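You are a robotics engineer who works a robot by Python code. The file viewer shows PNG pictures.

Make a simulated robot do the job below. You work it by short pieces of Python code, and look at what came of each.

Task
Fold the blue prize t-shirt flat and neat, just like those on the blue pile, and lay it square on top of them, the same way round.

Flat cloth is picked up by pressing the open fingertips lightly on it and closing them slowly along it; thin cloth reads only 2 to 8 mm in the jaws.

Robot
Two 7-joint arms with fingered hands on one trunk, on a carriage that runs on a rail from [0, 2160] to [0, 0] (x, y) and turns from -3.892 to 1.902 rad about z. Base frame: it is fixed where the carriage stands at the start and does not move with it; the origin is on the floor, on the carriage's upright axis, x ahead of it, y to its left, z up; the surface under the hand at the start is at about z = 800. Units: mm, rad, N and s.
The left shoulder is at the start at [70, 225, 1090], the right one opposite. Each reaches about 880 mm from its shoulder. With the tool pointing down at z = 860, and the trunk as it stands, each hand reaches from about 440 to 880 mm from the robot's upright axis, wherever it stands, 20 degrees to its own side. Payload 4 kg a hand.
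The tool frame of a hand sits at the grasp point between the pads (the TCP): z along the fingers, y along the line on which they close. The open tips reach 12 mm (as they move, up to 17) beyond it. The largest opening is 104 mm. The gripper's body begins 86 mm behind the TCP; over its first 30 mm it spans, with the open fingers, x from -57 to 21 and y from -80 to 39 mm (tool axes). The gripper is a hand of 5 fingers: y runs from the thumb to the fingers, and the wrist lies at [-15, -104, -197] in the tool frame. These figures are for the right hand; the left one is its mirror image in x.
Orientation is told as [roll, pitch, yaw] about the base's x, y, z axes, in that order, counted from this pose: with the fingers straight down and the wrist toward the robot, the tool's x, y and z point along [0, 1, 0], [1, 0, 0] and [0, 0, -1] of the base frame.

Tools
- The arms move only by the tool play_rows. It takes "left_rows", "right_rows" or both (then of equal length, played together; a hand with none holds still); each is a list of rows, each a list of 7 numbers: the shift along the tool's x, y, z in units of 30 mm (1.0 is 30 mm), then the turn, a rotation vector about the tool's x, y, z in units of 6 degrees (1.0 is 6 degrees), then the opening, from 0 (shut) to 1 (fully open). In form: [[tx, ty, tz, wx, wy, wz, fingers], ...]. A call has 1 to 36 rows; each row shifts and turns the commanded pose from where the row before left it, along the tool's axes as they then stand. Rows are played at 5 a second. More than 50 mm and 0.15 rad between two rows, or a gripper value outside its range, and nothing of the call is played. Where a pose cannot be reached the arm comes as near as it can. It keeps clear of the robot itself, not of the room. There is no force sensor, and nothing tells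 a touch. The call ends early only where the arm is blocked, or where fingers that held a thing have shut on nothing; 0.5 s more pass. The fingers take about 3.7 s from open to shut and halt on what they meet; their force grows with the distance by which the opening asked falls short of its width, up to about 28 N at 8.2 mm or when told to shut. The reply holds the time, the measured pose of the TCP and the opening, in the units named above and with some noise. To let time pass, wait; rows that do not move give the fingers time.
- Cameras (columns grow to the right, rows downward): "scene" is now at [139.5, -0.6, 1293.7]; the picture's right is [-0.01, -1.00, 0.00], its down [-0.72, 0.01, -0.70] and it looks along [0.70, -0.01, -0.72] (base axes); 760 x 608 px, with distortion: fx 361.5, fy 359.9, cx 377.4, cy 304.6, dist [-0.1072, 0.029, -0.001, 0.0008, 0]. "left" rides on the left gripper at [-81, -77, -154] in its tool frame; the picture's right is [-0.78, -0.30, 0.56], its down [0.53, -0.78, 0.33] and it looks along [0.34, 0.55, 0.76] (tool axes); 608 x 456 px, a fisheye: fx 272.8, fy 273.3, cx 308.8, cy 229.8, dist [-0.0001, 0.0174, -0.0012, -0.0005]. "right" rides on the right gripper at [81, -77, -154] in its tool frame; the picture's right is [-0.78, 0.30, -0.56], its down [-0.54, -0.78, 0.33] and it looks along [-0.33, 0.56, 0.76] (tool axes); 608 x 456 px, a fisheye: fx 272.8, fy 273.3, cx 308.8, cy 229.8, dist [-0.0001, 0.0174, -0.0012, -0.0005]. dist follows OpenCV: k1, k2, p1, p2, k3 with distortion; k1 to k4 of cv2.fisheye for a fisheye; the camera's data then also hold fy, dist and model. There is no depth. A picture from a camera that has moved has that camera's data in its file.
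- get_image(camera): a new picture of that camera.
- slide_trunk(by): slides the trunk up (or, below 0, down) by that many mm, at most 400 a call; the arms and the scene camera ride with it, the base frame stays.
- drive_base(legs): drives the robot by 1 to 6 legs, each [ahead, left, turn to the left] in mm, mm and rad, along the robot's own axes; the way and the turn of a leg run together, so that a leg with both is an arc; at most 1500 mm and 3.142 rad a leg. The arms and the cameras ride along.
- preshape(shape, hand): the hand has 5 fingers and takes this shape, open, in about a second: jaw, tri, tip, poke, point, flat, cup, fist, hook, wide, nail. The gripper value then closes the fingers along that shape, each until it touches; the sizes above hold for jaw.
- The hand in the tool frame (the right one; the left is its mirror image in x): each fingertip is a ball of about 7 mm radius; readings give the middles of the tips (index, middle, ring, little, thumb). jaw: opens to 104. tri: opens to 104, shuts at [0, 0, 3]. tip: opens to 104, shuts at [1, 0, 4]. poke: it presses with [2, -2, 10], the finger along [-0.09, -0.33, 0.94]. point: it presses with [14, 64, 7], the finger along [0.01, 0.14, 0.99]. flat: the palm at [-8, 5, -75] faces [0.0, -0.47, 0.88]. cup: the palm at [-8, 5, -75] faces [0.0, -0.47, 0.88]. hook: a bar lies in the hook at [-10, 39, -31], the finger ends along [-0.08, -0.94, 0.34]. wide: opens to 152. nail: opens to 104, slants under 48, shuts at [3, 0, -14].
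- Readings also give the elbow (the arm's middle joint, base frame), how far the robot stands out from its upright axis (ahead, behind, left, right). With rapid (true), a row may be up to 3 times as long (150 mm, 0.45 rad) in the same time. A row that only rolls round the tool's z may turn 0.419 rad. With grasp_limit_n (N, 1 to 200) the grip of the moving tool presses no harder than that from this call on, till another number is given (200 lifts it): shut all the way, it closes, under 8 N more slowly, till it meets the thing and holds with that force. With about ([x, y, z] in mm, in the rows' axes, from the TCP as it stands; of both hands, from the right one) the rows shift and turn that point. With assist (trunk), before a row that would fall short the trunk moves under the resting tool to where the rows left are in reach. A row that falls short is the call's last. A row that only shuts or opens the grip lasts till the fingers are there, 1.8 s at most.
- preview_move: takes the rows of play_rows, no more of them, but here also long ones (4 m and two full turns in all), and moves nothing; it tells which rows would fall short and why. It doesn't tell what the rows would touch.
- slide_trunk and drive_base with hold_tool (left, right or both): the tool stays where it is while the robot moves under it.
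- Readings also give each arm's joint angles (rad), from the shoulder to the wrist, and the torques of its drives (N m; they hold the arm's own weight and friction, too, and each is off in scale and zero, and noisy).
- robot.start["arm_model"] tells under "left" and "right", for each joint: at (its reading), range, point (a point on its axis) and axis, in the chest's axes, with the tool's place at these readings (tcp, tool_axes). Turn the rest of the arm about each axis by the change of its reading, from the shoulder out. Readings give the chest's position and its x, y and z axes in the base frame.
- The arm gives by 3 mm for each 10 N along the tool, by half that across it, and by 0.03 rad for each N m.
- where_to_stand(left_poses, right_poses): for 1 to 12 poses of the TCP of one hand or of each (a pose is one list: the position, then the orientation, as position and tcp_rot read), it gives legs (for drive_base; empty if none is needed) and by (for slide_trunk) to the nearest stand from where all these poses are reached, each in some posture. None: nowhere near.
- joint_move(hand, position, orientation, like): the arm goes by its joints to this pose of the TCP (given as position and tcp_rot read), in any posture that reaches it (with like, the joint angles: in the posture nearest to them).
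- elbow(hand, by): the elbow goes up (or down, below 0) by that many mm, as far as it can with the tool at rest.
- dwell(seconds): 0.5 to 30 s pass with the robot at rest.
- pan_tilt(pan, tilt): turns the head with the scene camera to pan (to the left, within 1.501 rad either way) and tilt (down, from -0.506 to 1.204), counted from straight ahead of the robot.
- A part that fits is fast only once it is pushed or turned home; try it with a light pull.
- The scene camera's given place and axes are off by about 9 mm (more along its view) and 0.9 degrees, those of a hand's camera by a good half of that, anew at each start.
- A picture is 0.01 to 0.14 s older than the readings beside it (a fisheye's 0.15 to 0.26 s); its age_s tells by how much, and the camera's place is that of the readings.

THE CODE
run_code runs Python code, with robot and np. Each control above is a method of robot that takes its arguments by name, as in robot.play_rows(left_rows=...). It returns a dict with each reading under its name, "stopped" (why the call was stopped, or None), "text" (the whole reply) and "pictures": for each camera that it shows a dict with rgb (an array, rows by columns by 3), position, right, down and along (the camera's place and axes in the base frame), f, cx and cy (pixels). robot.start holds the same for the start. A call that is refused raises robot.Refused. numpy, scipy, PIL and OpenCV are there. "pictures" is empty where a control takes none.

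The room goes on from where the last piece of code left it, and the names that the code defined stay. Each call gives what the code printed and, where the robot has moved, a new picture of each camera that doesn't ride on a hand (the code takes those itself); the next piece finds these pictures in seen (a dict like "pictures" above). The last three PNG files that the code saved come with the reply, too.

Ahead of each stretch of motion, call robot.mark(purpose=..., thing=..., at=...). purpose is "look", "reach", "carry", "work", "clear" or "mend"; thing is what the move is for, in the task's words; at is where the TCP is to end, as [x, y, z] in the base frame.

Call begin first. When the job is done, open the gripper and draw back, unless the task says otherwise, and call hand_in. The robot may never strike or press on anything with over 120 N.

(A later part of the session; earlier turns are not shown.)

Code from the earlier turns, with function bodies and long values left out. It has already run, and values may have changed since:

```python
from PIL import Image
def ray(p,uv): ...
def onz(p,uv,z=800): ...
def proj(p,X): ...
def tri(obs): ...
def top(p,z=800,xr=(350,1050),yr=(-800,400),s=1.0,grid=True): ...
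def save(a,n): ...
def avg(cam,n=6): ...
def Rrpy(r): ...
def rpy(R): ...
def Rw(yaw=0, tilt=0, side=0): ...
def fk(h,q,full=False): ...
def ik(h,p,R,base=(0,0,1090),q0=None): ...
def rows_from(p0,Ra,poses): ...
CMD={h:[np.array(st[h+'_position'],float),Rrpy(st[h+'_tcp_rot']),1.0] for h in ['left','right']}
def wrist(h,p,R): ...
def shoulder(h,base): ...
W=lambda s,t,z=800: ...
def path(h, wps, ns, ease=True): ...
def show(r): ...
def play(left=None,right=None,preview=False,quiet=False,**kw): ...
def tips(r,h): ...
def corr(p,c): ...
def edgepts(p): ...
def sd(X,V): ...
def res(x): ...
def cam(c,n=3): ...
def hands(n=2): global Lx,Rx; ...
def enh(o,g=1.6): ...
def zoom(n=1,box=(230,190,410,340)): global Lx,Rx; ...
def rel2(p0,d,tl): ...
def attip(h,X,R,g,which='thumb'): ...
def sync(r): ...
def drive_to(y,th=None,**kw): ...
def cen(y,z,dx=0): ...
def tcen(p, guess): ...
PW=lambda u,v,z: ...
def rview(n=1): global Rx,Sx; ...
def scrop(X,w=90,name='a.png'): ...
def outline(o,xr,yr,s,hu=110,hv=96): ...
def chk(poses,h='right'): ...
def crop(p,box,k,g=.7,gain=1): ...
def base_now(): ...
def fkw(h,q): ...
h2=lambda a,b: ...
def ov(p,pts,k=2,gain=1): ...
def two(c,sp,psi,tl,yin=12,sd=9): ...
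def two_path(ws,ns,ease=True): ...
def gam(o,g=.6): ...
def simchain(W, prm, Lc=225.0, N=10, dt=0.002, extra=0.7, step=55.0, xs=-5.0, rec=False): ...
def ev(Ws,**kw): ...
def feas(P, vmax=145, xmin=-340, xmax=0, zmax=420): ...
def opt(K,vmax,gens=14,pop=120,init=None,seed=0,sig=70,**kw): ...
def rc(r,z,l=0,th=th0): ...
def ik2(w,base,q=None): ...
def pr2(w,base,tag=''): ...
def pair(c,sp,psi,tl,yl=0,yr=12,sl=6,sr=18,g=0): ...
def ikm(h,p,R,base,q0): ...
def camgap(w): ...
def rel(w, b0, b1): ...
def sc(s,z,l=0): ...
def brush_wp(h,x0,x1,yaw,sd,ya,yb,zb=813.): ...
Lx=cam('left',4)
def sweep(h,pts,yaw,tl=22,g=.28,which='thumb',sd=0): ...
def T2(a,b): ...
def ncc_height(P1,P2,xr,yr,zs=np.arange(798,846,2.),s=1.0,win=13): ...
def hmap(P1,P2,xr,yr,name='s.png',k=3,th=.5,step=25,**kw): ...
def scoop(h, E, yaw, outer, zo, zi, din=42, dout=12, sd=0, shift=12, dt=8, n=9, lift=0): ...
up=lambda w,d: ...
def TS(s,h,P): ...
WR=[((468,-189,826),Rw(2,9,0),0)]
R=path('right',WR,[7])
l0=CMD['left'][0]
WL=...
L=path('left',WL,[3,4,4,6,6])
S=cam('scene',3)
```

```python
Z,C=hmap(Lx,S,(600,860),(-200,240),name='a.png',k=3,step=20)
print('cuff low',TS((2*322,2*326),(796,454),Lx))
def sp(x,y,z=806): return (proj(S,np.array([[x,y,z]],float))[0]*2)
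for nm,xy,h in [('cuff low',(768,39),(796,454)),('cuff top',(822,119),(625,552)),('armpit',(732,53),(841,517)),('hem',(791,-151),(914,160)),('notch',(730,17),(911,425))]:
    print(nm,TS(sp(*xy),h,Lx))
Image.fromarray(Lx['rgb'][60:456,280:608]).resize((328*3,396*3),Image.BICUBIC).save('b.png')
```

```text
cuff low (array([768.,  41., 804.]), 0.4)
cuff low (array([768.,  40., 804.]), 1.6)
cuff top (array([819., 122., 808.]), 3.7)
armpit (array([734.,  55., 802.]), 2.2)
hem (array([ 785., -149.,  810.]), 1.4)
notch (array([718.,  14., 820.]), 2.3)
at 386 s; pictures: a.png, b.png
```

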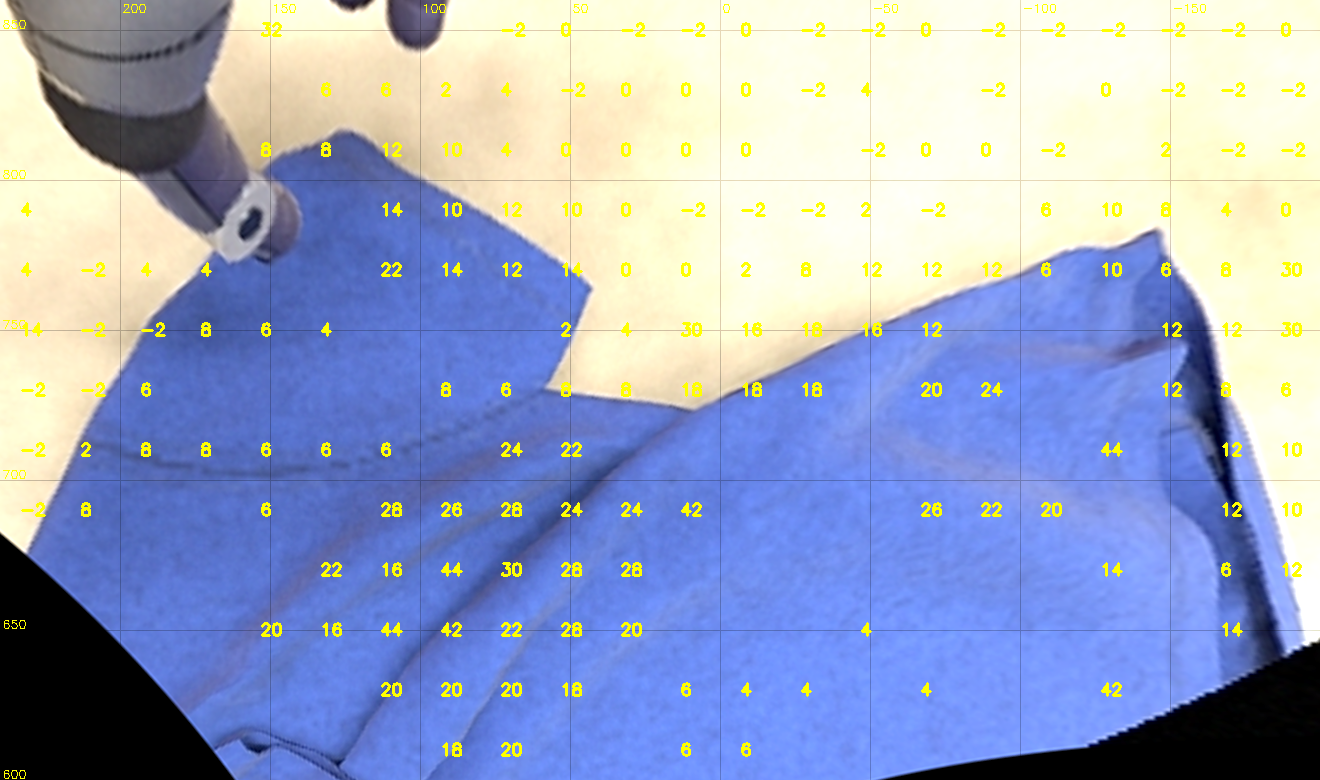

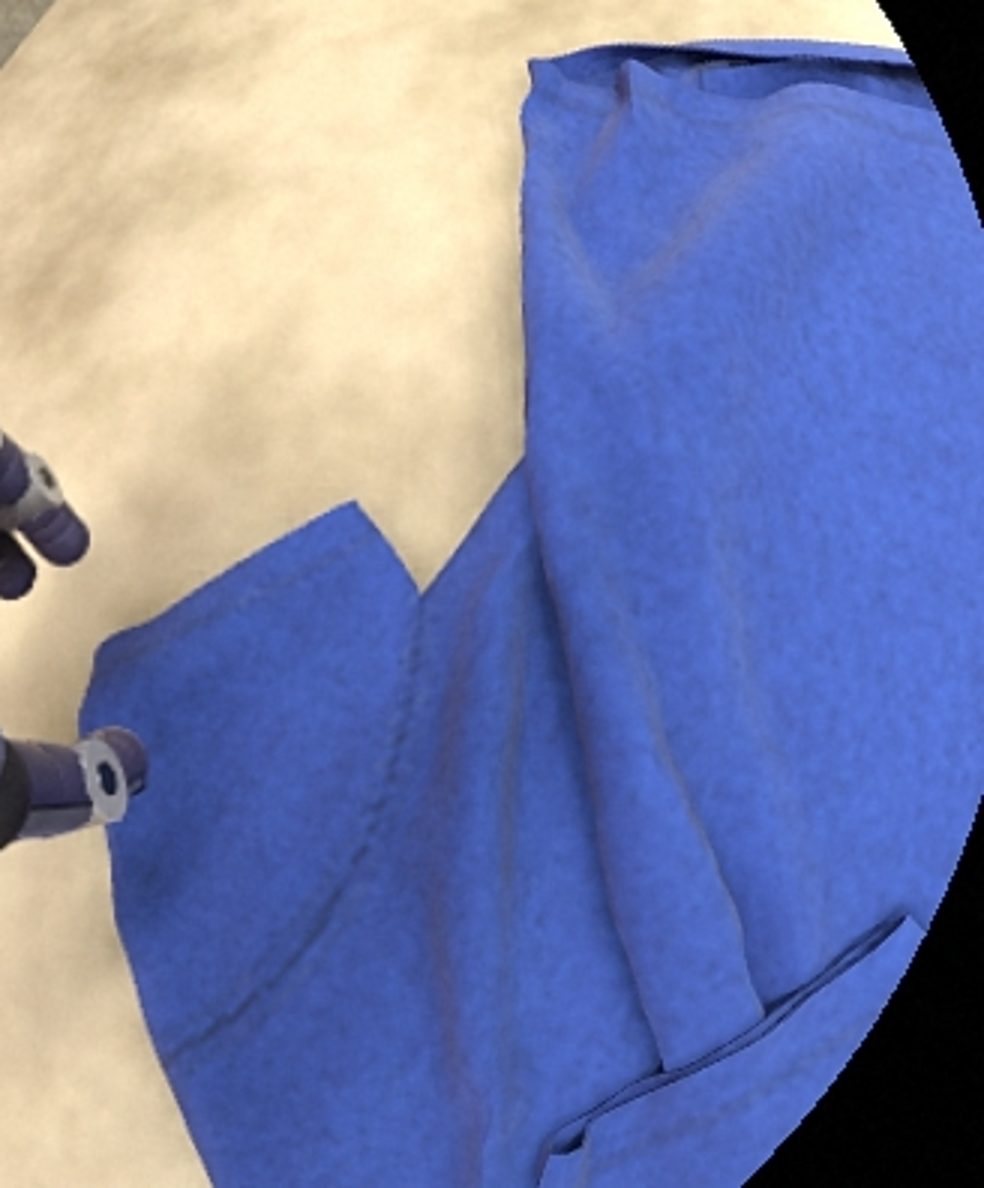

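```python
st,cl=scoop('left',(790,75),-33,'finger',805.8,807.0,din=48,dout=9,shift=8,dt=6,n=10)
print(st[0],st[2],cl[-1][0])
A=path('left',[up(st,(0,0,18)),st],[5,4])
e=cl[-1]
rows=A+cl+[e]+[up(e,(1,0,4)),up(e,(4,1,11)),up(e,(8,3,20)),up(e,(10,4,25))]
print(chk(rows,'left'))
robot.mark(purpose='reach',thing='far sleeve of the blue t-shirt',at=[float(v) for v in e[0]])
r=play(left=rows,grasp_limit_n=18)
S=cam('scene',3);save(top(S,806,(400,880),(-300,350),2.2),'s.png');hands()
```

```text
[772.29656113  83.5158394  809.90259934] 0.40384615384615385 [765.97449849  87.62143488 810.58737331]
every row is in reach
left [774.6  93.3 838.1] err [-1.4  1.7  2.5] rot [ 0.002 -0.003 -0.002] open 2.6 q [1.304, 0.766, -1.482, 1.068, 1.403, -0.857, 0.077]
right [ 466.7 -188.5  827.9] err [-1.3  0.5  1.9] rot [0.003 0.003 0.004] open 4.6 q [0.897, 0.6, -1.351, 2.042, 0.316, -1.222, 1.084]
t 391.2 stopped None chest [-0.1, 4.1, 1170.8] [3.9, 6.7, -0.334]
at 391 s; pictures: scene, s.png, a.png, b.png
```

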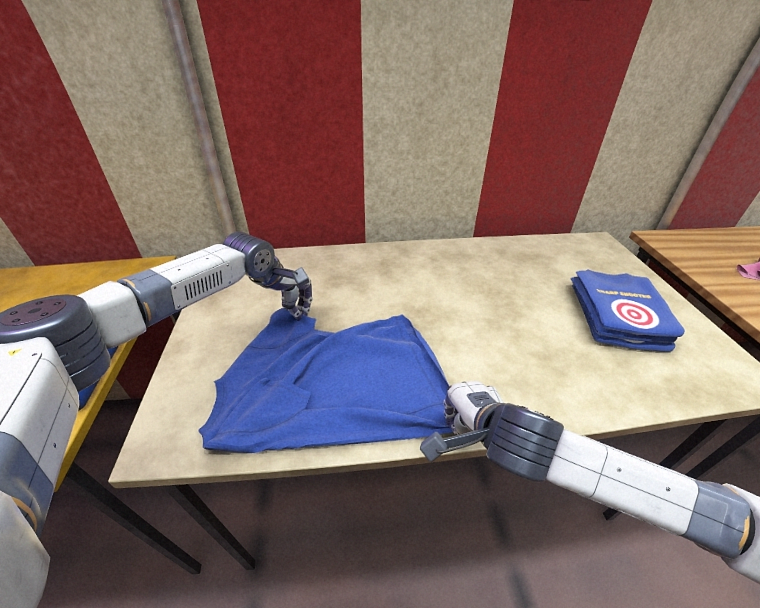

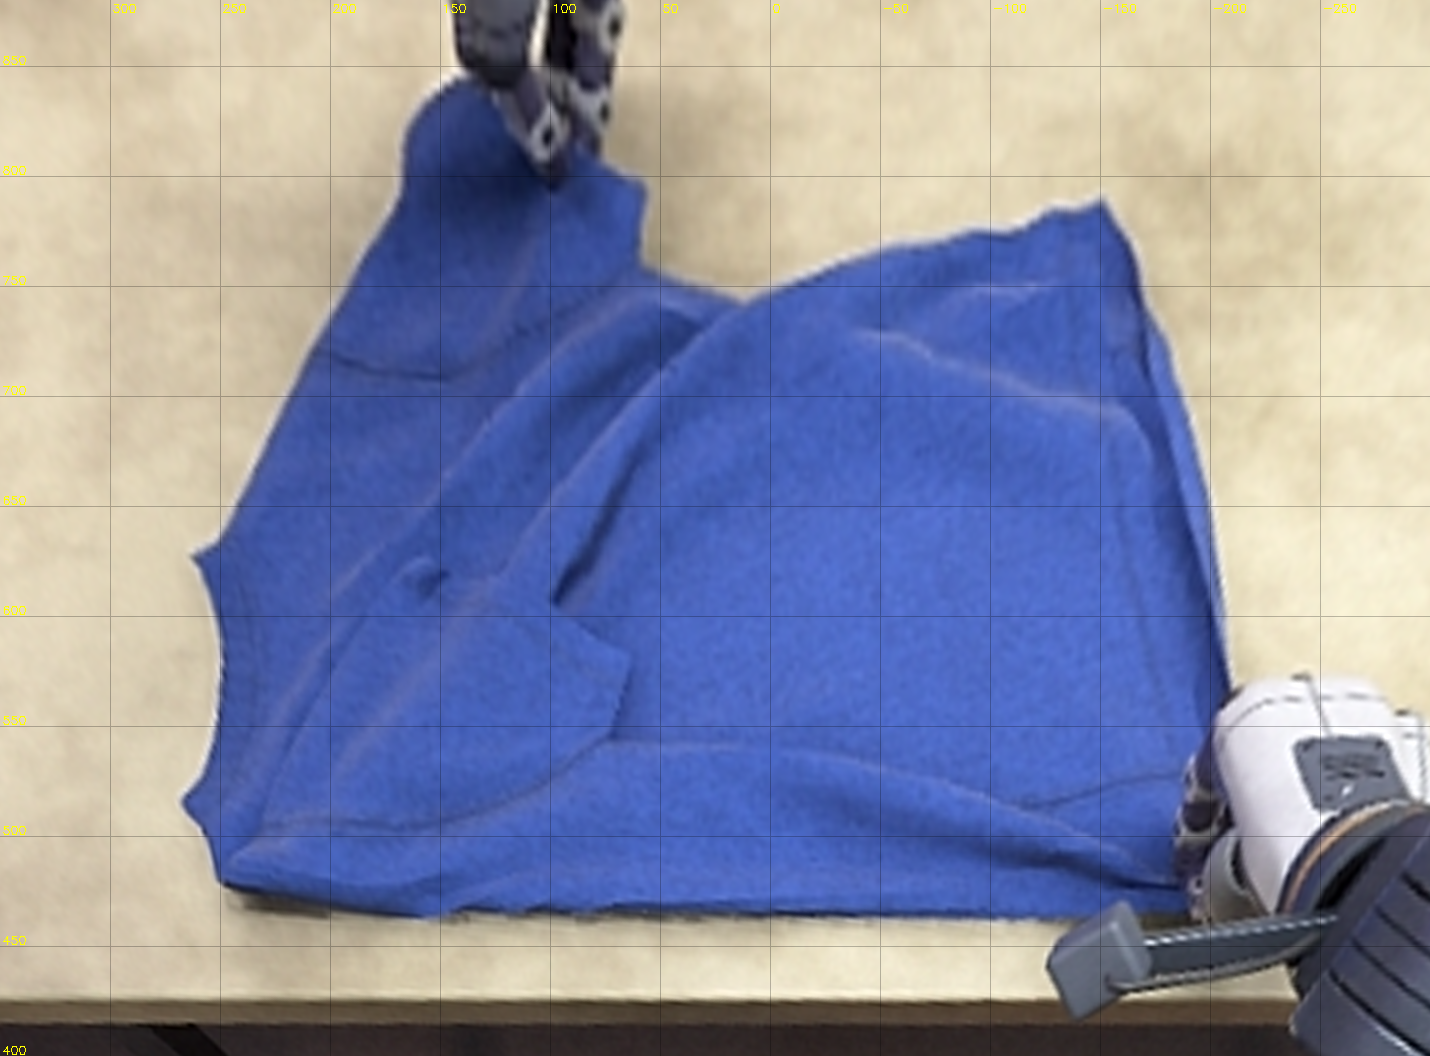

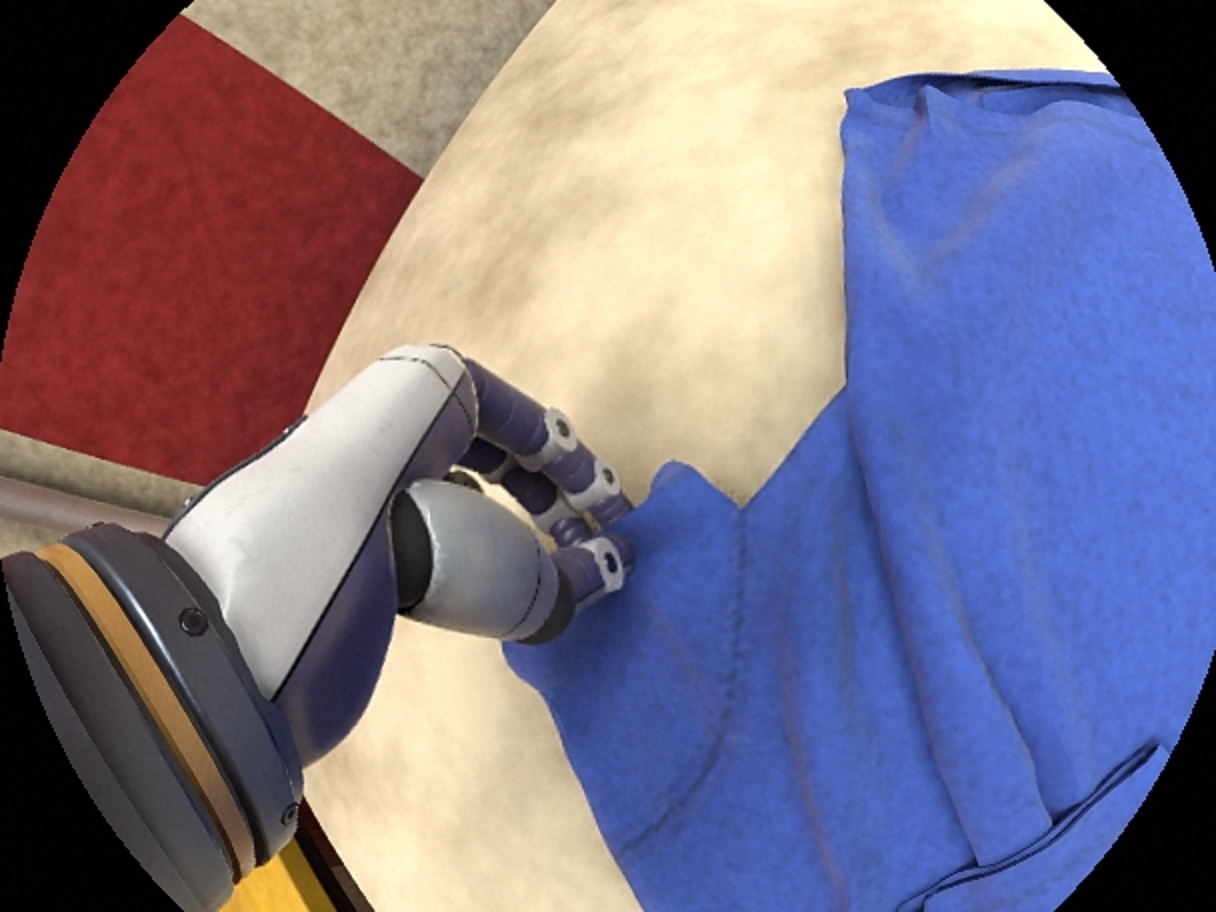

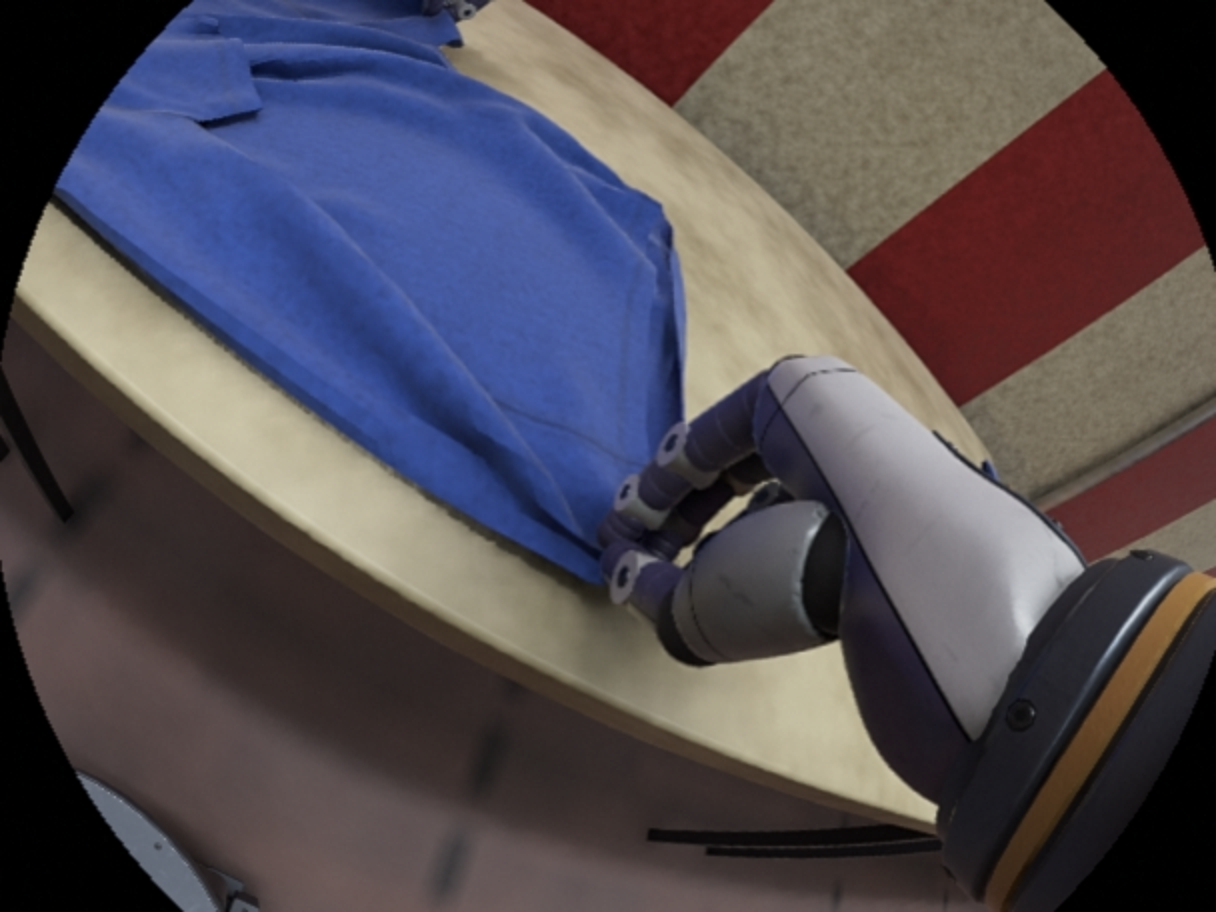

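```python
robot.mark(purpose='work',thing='blue prize t-shirt',at=[797,112,842])
L=path('left',[((797,112,842),Rw(-26,-4,0),0)],[7]);print(chk(L,'left'))
r=play(left=L)
S=cam('scene',3);save(top(S,806,(400,880),(-300,350),2.2),'s.png');hands()
```

```text
every row is in reach
left [796.3 113.5 844.4] err [-0.7  1.5  2.4] rot [ 0.005 -0.    -0.003] open 2.0 q [1.328, 0.773, -1.511, 1.023, 1.377, -0.819, 0.178]
right [ 466.8 -188.5  827.9] err [-1.2  0.5  1.9] rot [0.003 0.003 0.004] open 4.6 q [0.899, 0.6, -1.349, 2.042, 0.316, -1.222, 1.084]
t 393.0 stopped None chest [-0.0, 4.0, 1170.1] [3.9, 6.7, -0.334]
at 394 s; pictures: scene, s.png, a.png, b.png
```

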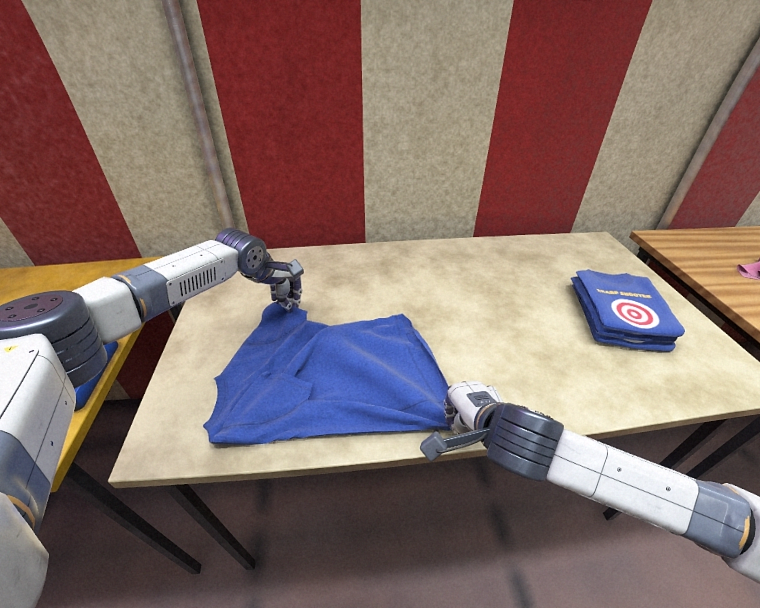

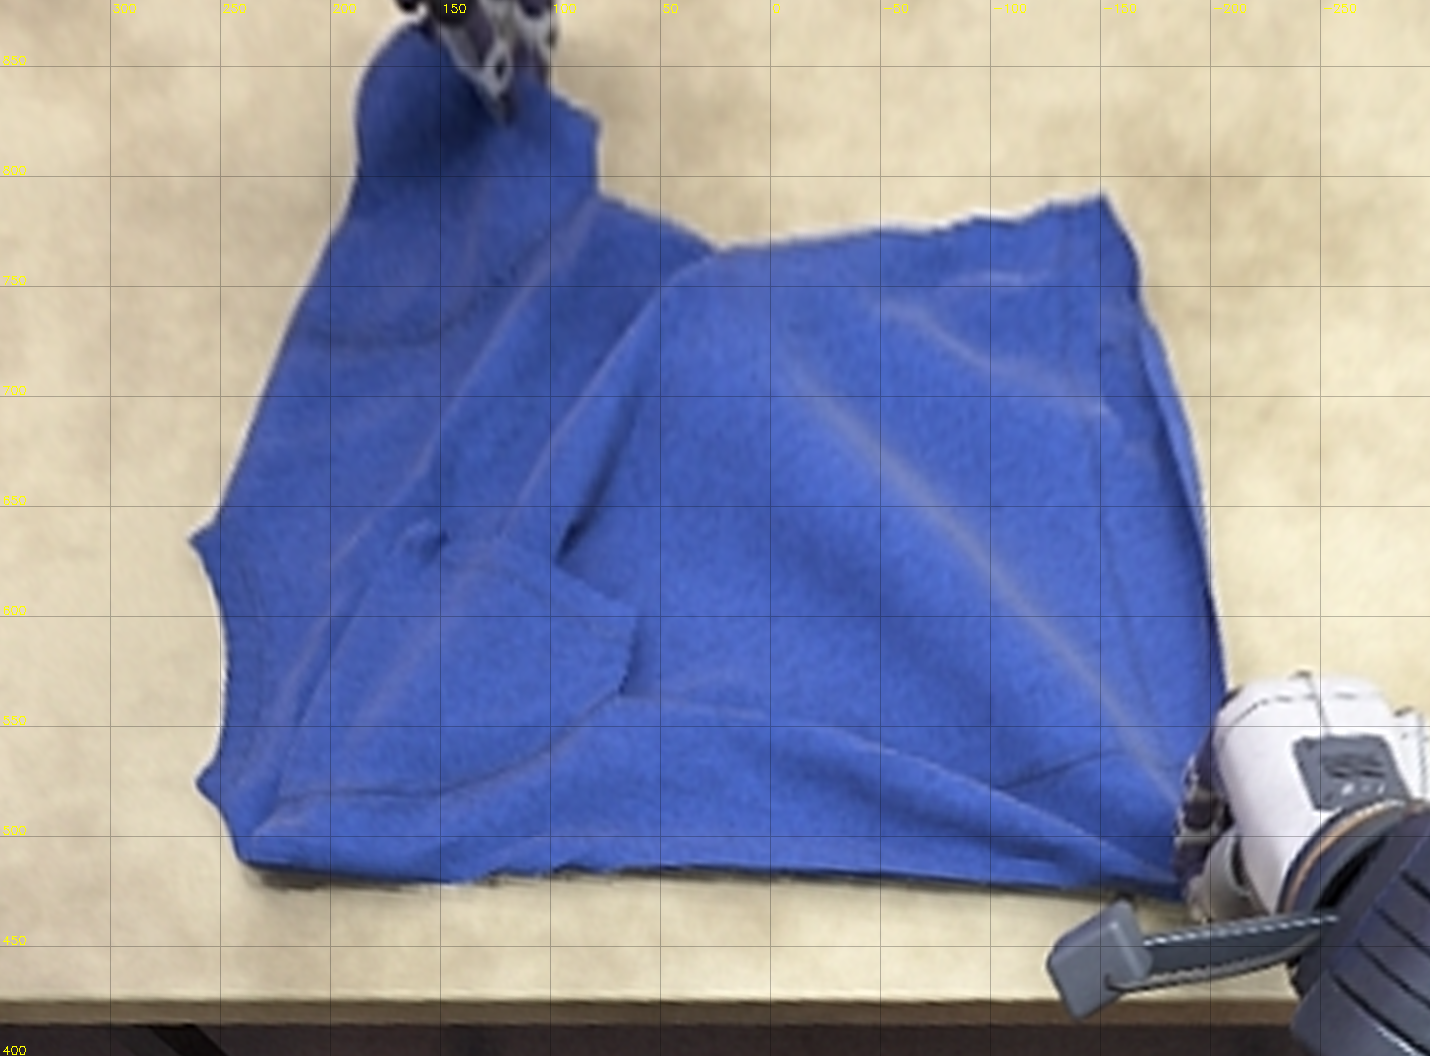

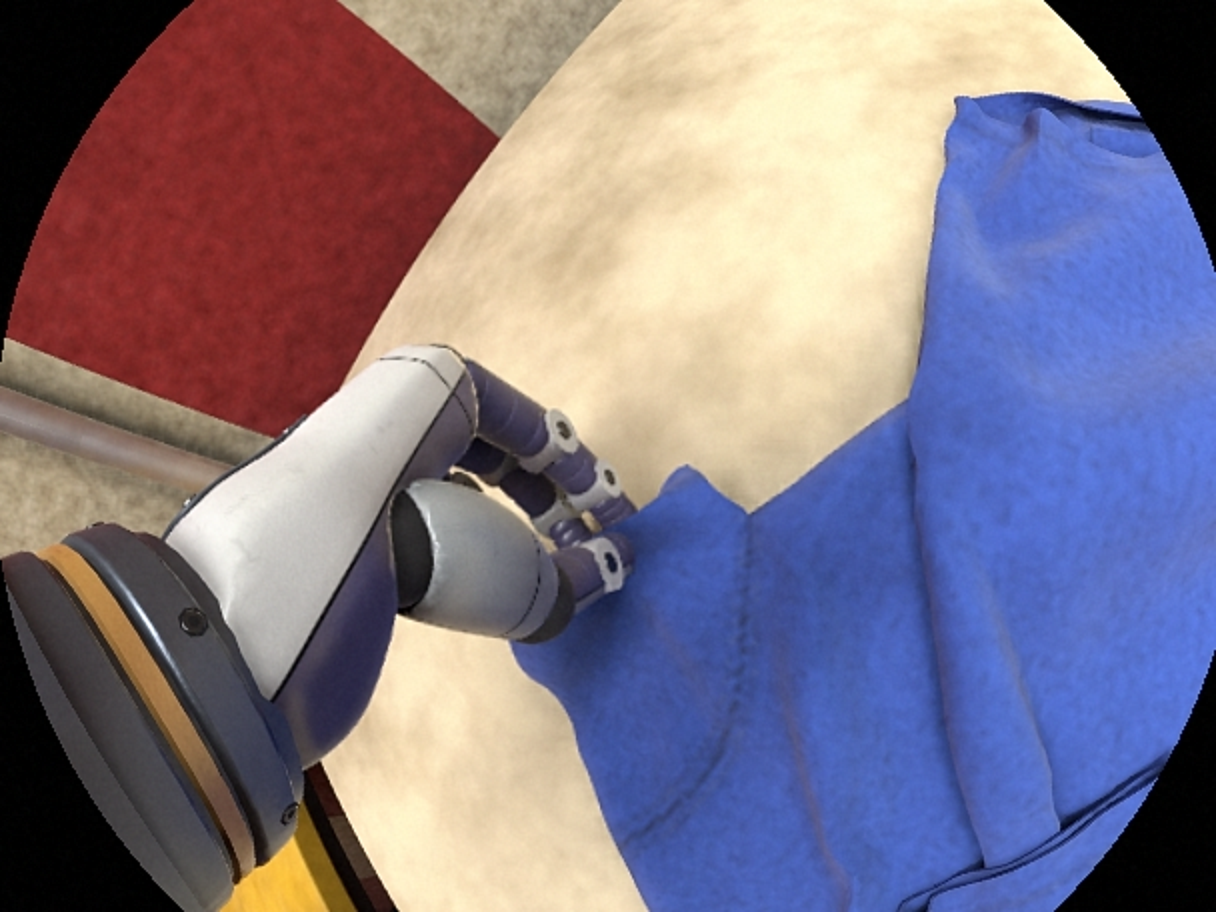

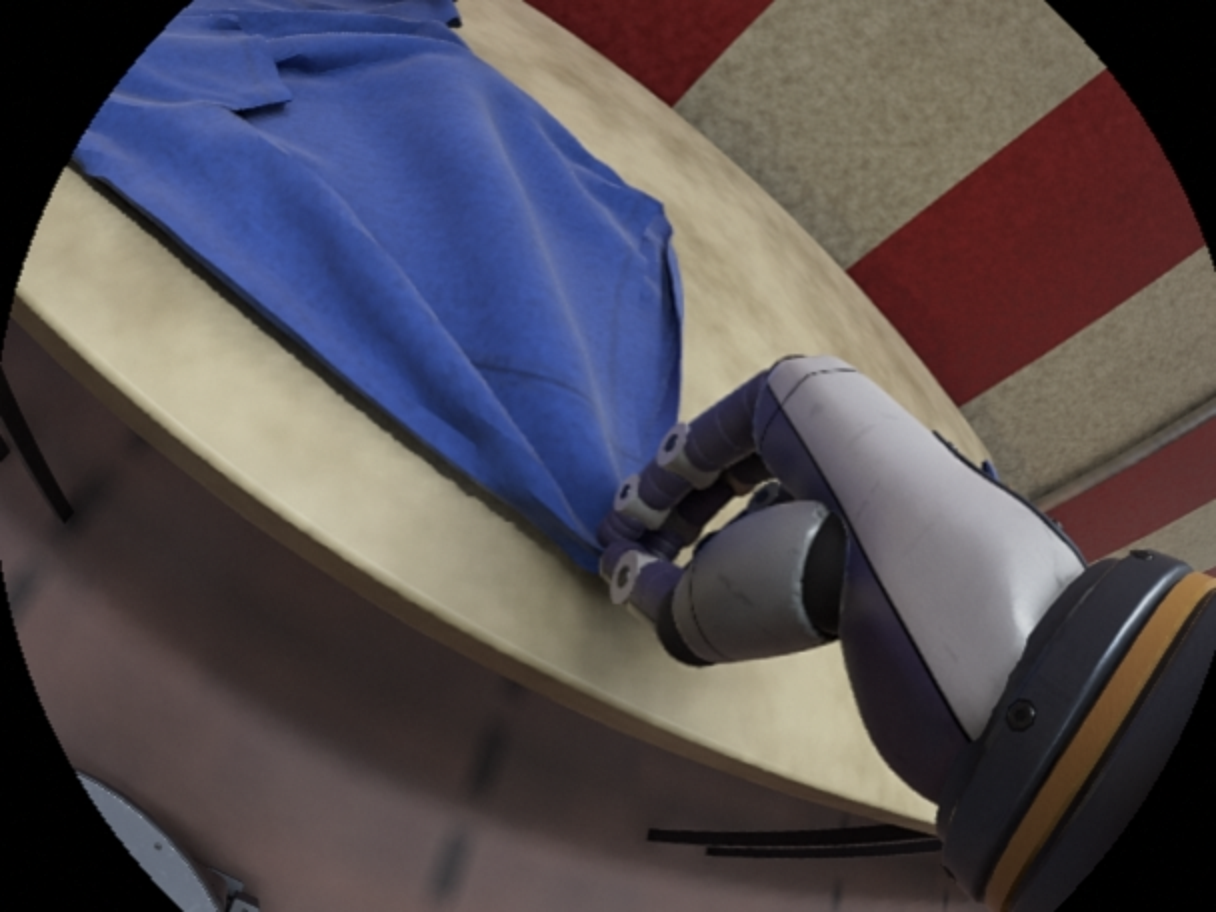

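```python
robot.mark(purpose='work',thing='blue prize t-shirt',at=[792,140,842])
L=path('left',[((792,140,842),Rw(-20,-4,0),0)],[7]);print(chk(L,'left'))
r=play(left=L)
S=cam('scene',3);save(top(S,806,(400,880),(-300,350),2.2),'s.png');hands()
```

```text
every row is in reach
left [791.2 141.5 843.9] err [-0.8  1.5  1.9] rot [ 0.003 -0.001  0.002] open 1.4 q [1.323, 0.84, -1.52, 1.094, 1.302, -0.824, 0.328]
right [ 466.8 -188.4  827.9] err [-1.2  0.6  1.9] rot [0.003 0.003 0.004] open 4.6 q [0.899, 0.6, -1.349, 2.042, 0.316, -1.222, 1.084]
t 396.1 stopped None chest [-0.0, 4.2, 1170.2] [3.9, 6.7, -0.334]
at 398 s; pictures: scene, s.png, a.png, b.png
```

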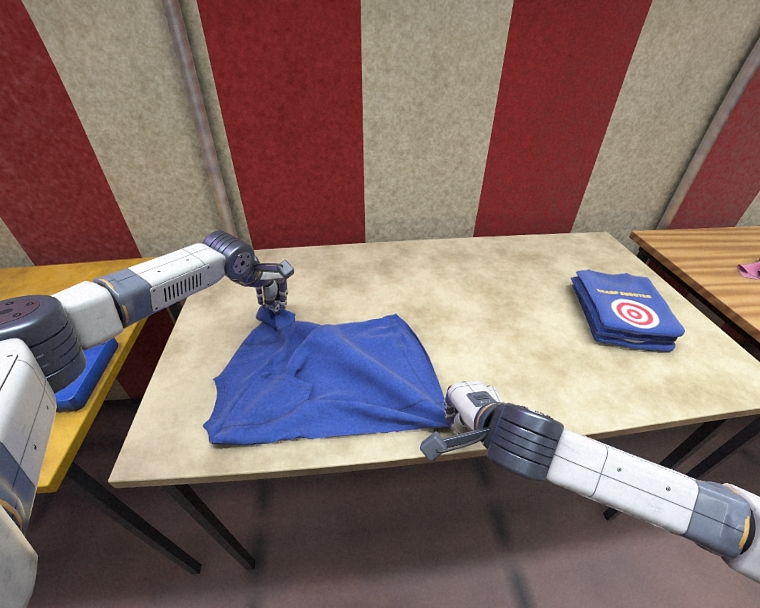

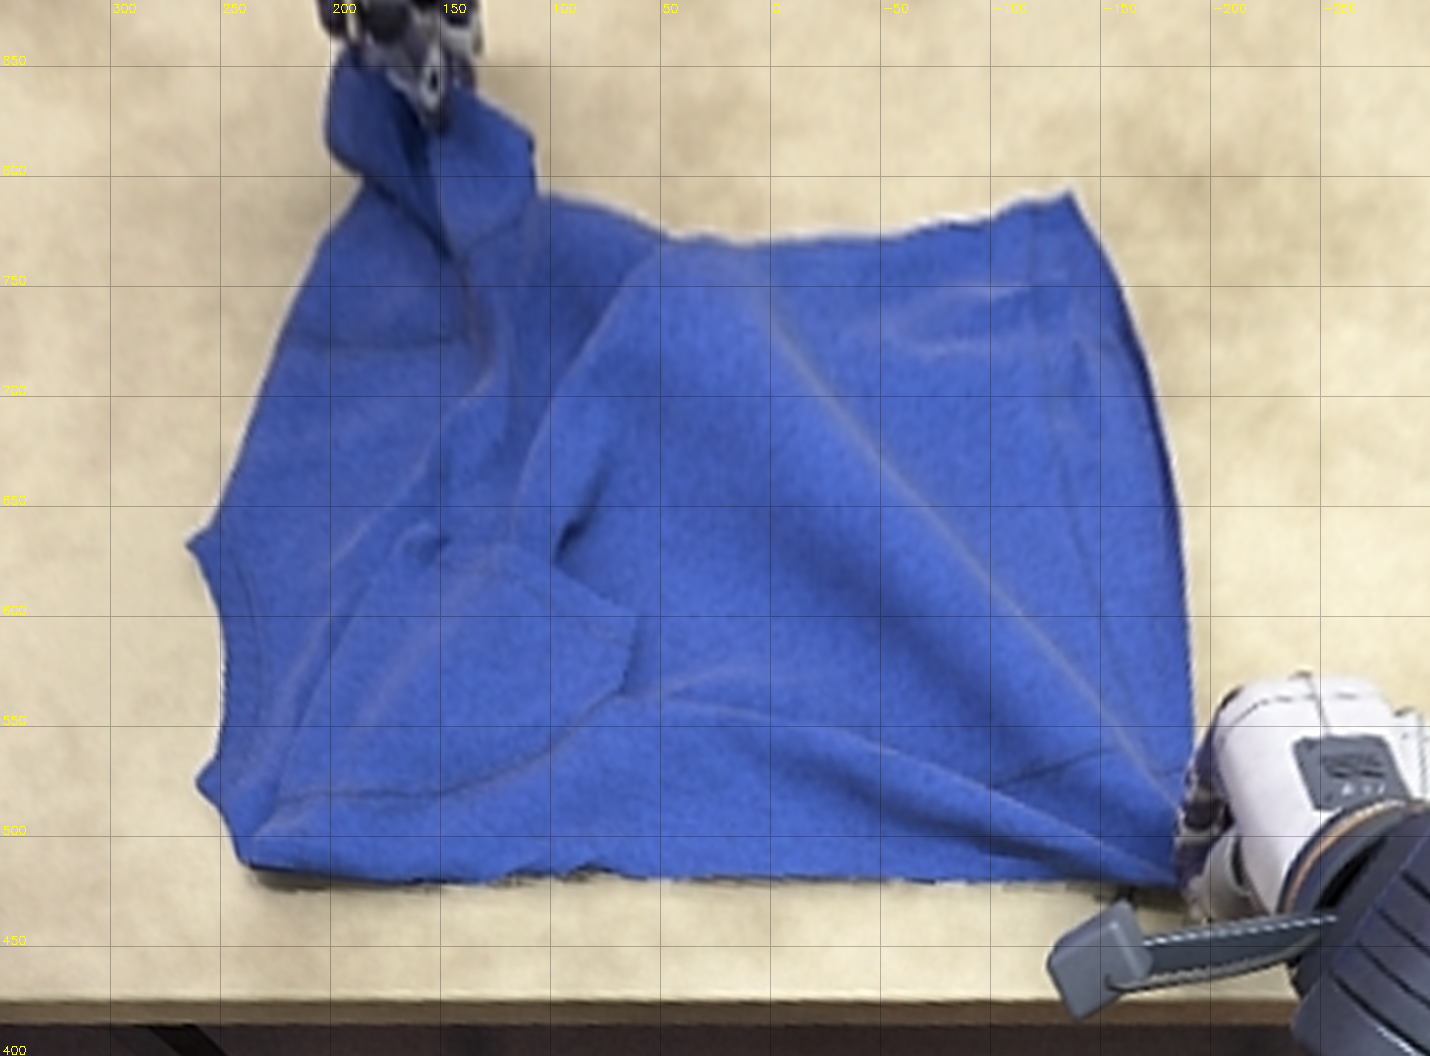

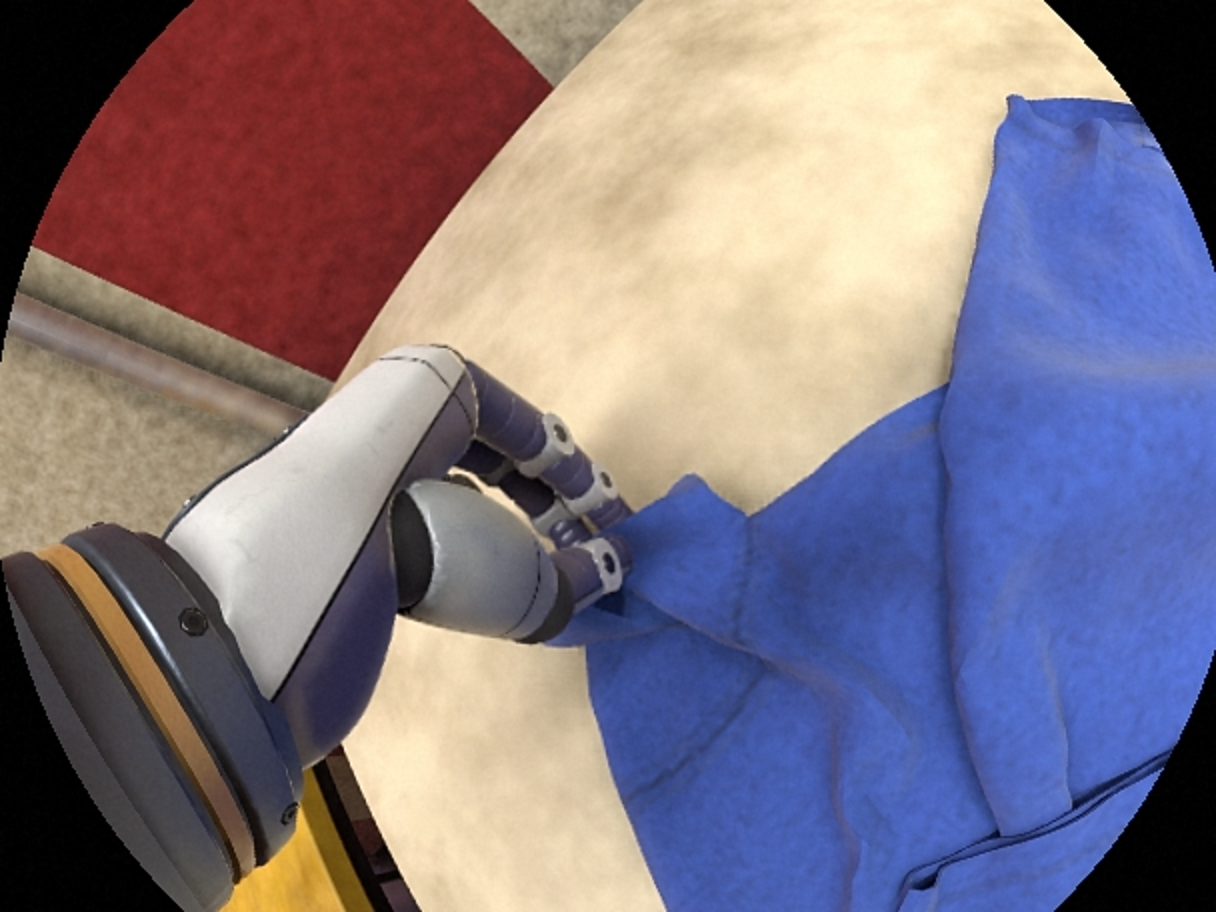

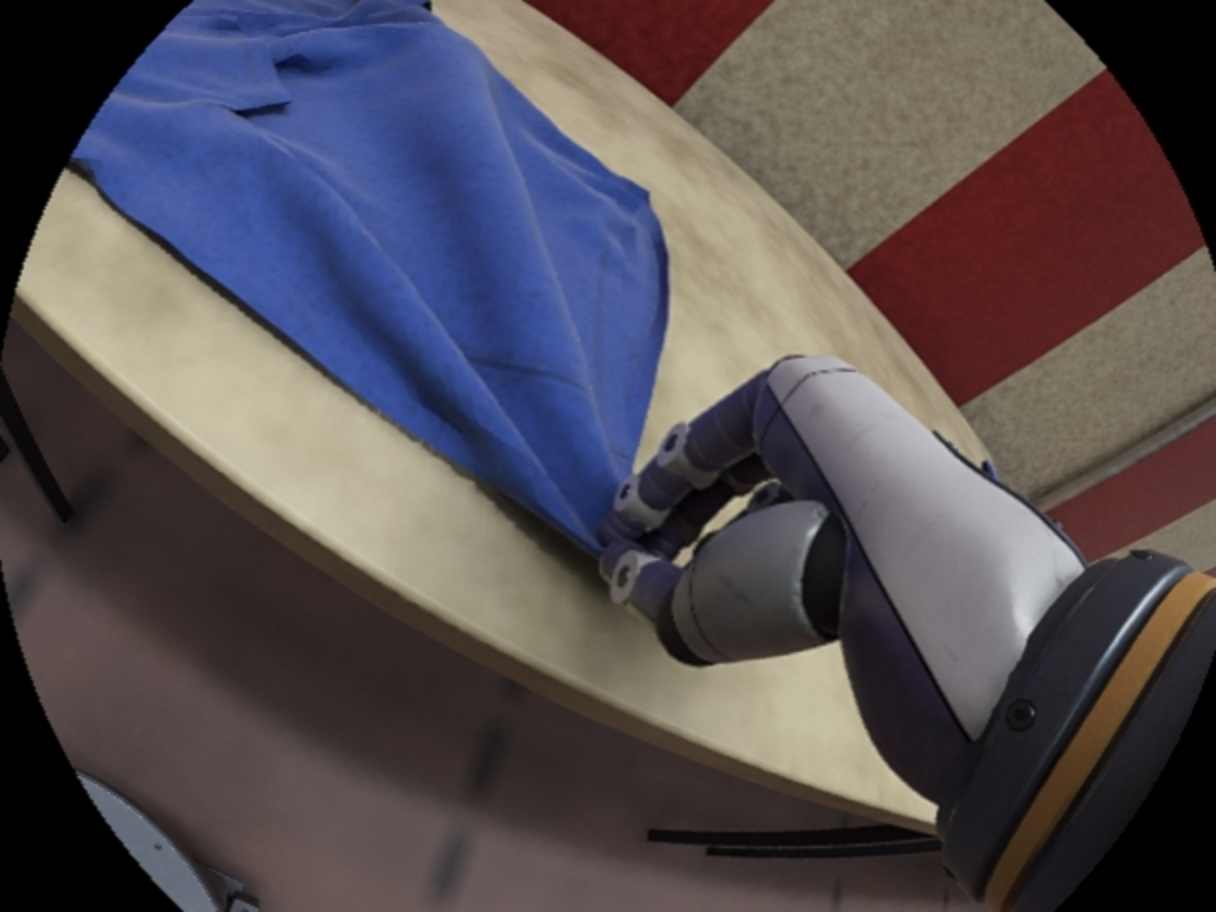

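```python
import linecache
ks=[k for k in linecache.cache.keys() if not k.endswith('.py') or 'site-packages' not in k]
print(len(ks),ks[:5],ks[-5:])
print(scoop.__code__.co_filename,Rw.__code__.co_filename)
```

```text
144 ['code0', 'code1', 'code2', 'code3', 'code4'] ['code139', 'code140', 'code141', 'code142', 'code143']
code125 code4
at 398 s; pictures: none, as the robot has not moved
```

```python
Lx=cam('left',6);Rx=cam('right',6)
def zm(P,r0,r1,c0,c1,k=6,gain=1.25):
    a=P['rgb'][r0:r1,c0:c1].astype(float)/255
    return np.array(Image.fromarray((np.clip(a*gain,0,1)**.85*255).astype(np.uint8)).resize(((c1-c0)*k,(r1-r0)*k),Image.LANCZOS))
save(zm(Lx,220,350,240,400,7),'a.png');save(zm(Rx,80,300,200,360,5),'b.png')
print(robot.get_image(camera='left').get('left_opening'))
```

```text
None
at 402 s; pictures: a.png, b.png
```

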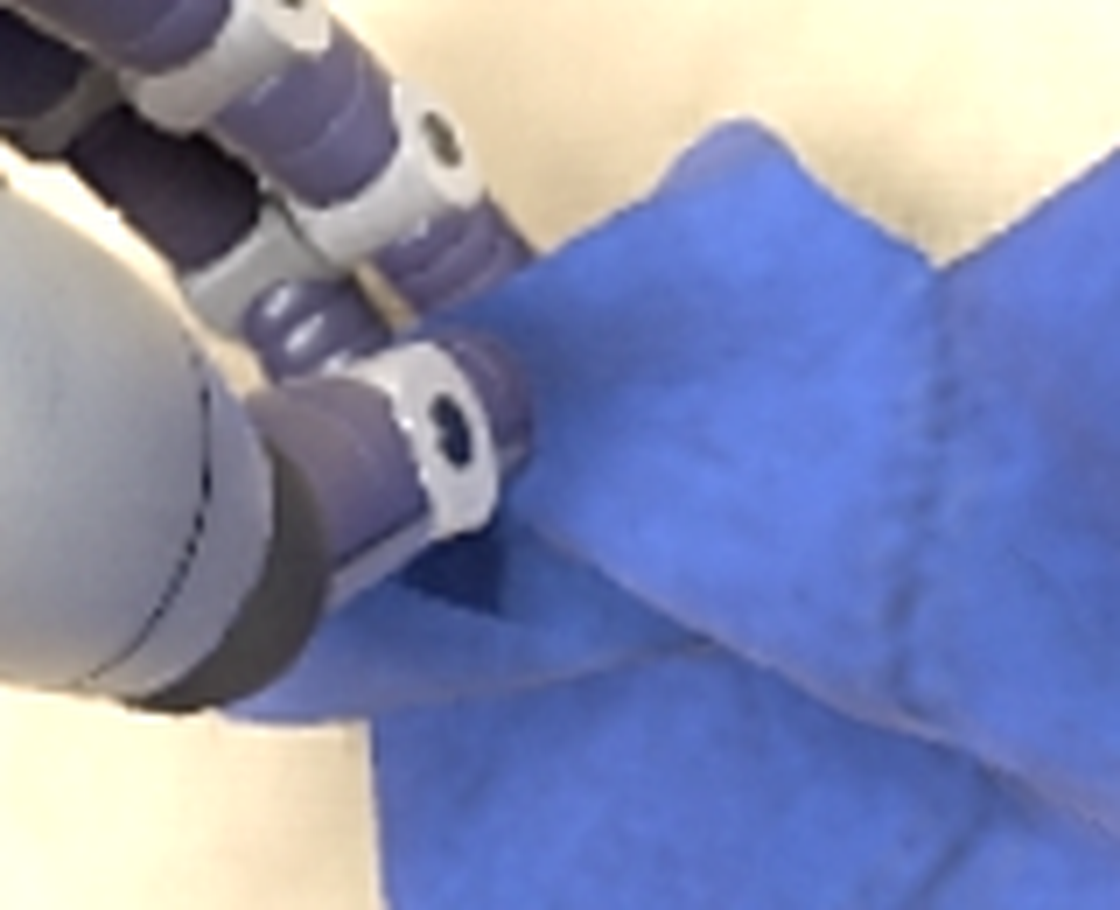

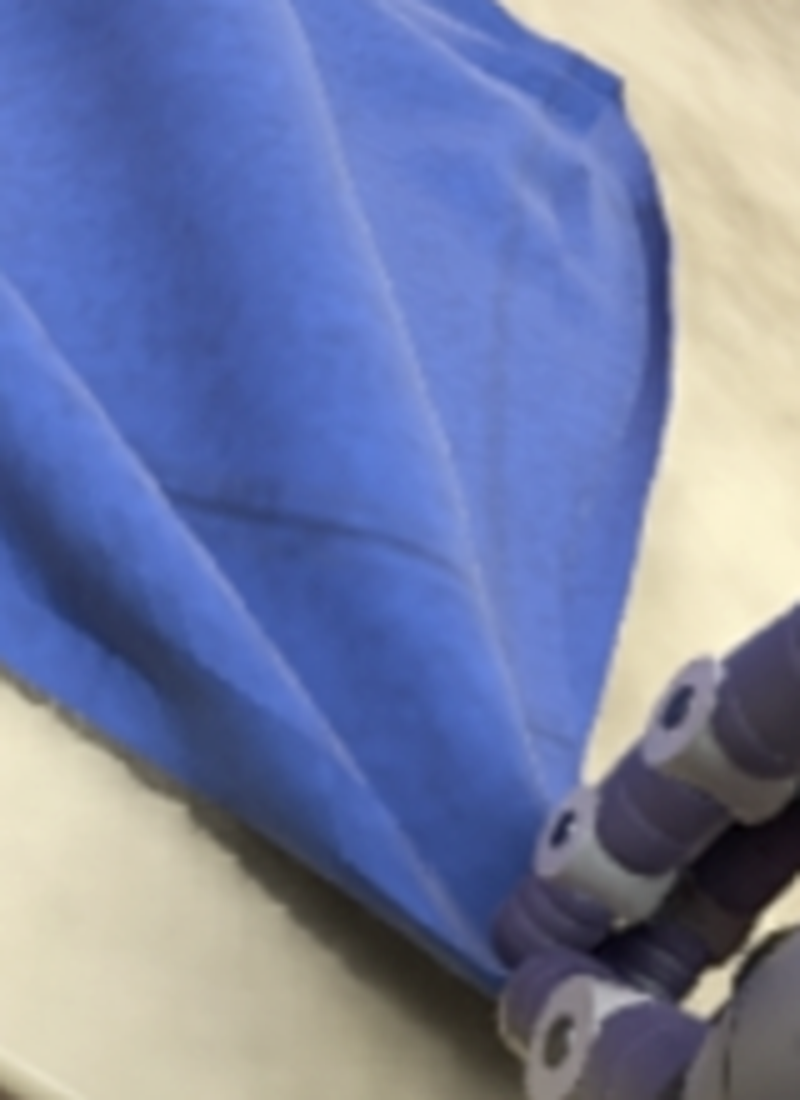

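```python
r0=CMD['right'][0]
WR=[(r0+[0,0,-4],Rw(2,9,0),.0),(r0+[-5,0,-4],Rw(2,9,0),.28),(r0+[0,-4,45],Rw(2,8,0),.36),((600,-200,895),Rw(4,5,0),.42),((690,-200,875),Rw(6,3,0),.42)]
R=path('right',WR,[4,5,4,5,5])
L=path('left',[((792,100,832),Rw(-26,-2,0),0)],[6]);L+=[L[-1]]*(len(R)-len(L))
r=play(L,R,preview=True)
if 'every row' in r['text']:
    robot.mark(purpose='mend',thing='far hem corner of the blue prize t-shirt',at=[690,-200,875])
    r=play(L,R)
    S=cam('scene',3);save(top(S,806,(400,880),(-300,350),2.2),'s.png');hands(3)
```

```text
left_rows 23 max mm 8.4 max rad 0.023
right_rows 23 max mm 36.9 max rad 0.013
every row is in reach
left [791.3 102.2 834.6] err [-0.7  2.2  2.6] rot [0.006 0.001 0.004] open 1.4 q [1.299, 0.782, -1.504, 1.077, 1.304, -0.777, 0.258]
right [ 689.4 -199.8  876.5] err [-0.6  0.2  1.5] rot [ 0.004  0.004 -0.002] open 43.2 q [1.223, 0.138, -1.239, 1.033, 0.838, -0.986, 0.475]
t 410.4 stopped None chest [-0.1, 4.1, 1169.5] [3.9, 6.7, -0.334]
at 410 s; pictures: scene, s.png, a.png, b.png
```

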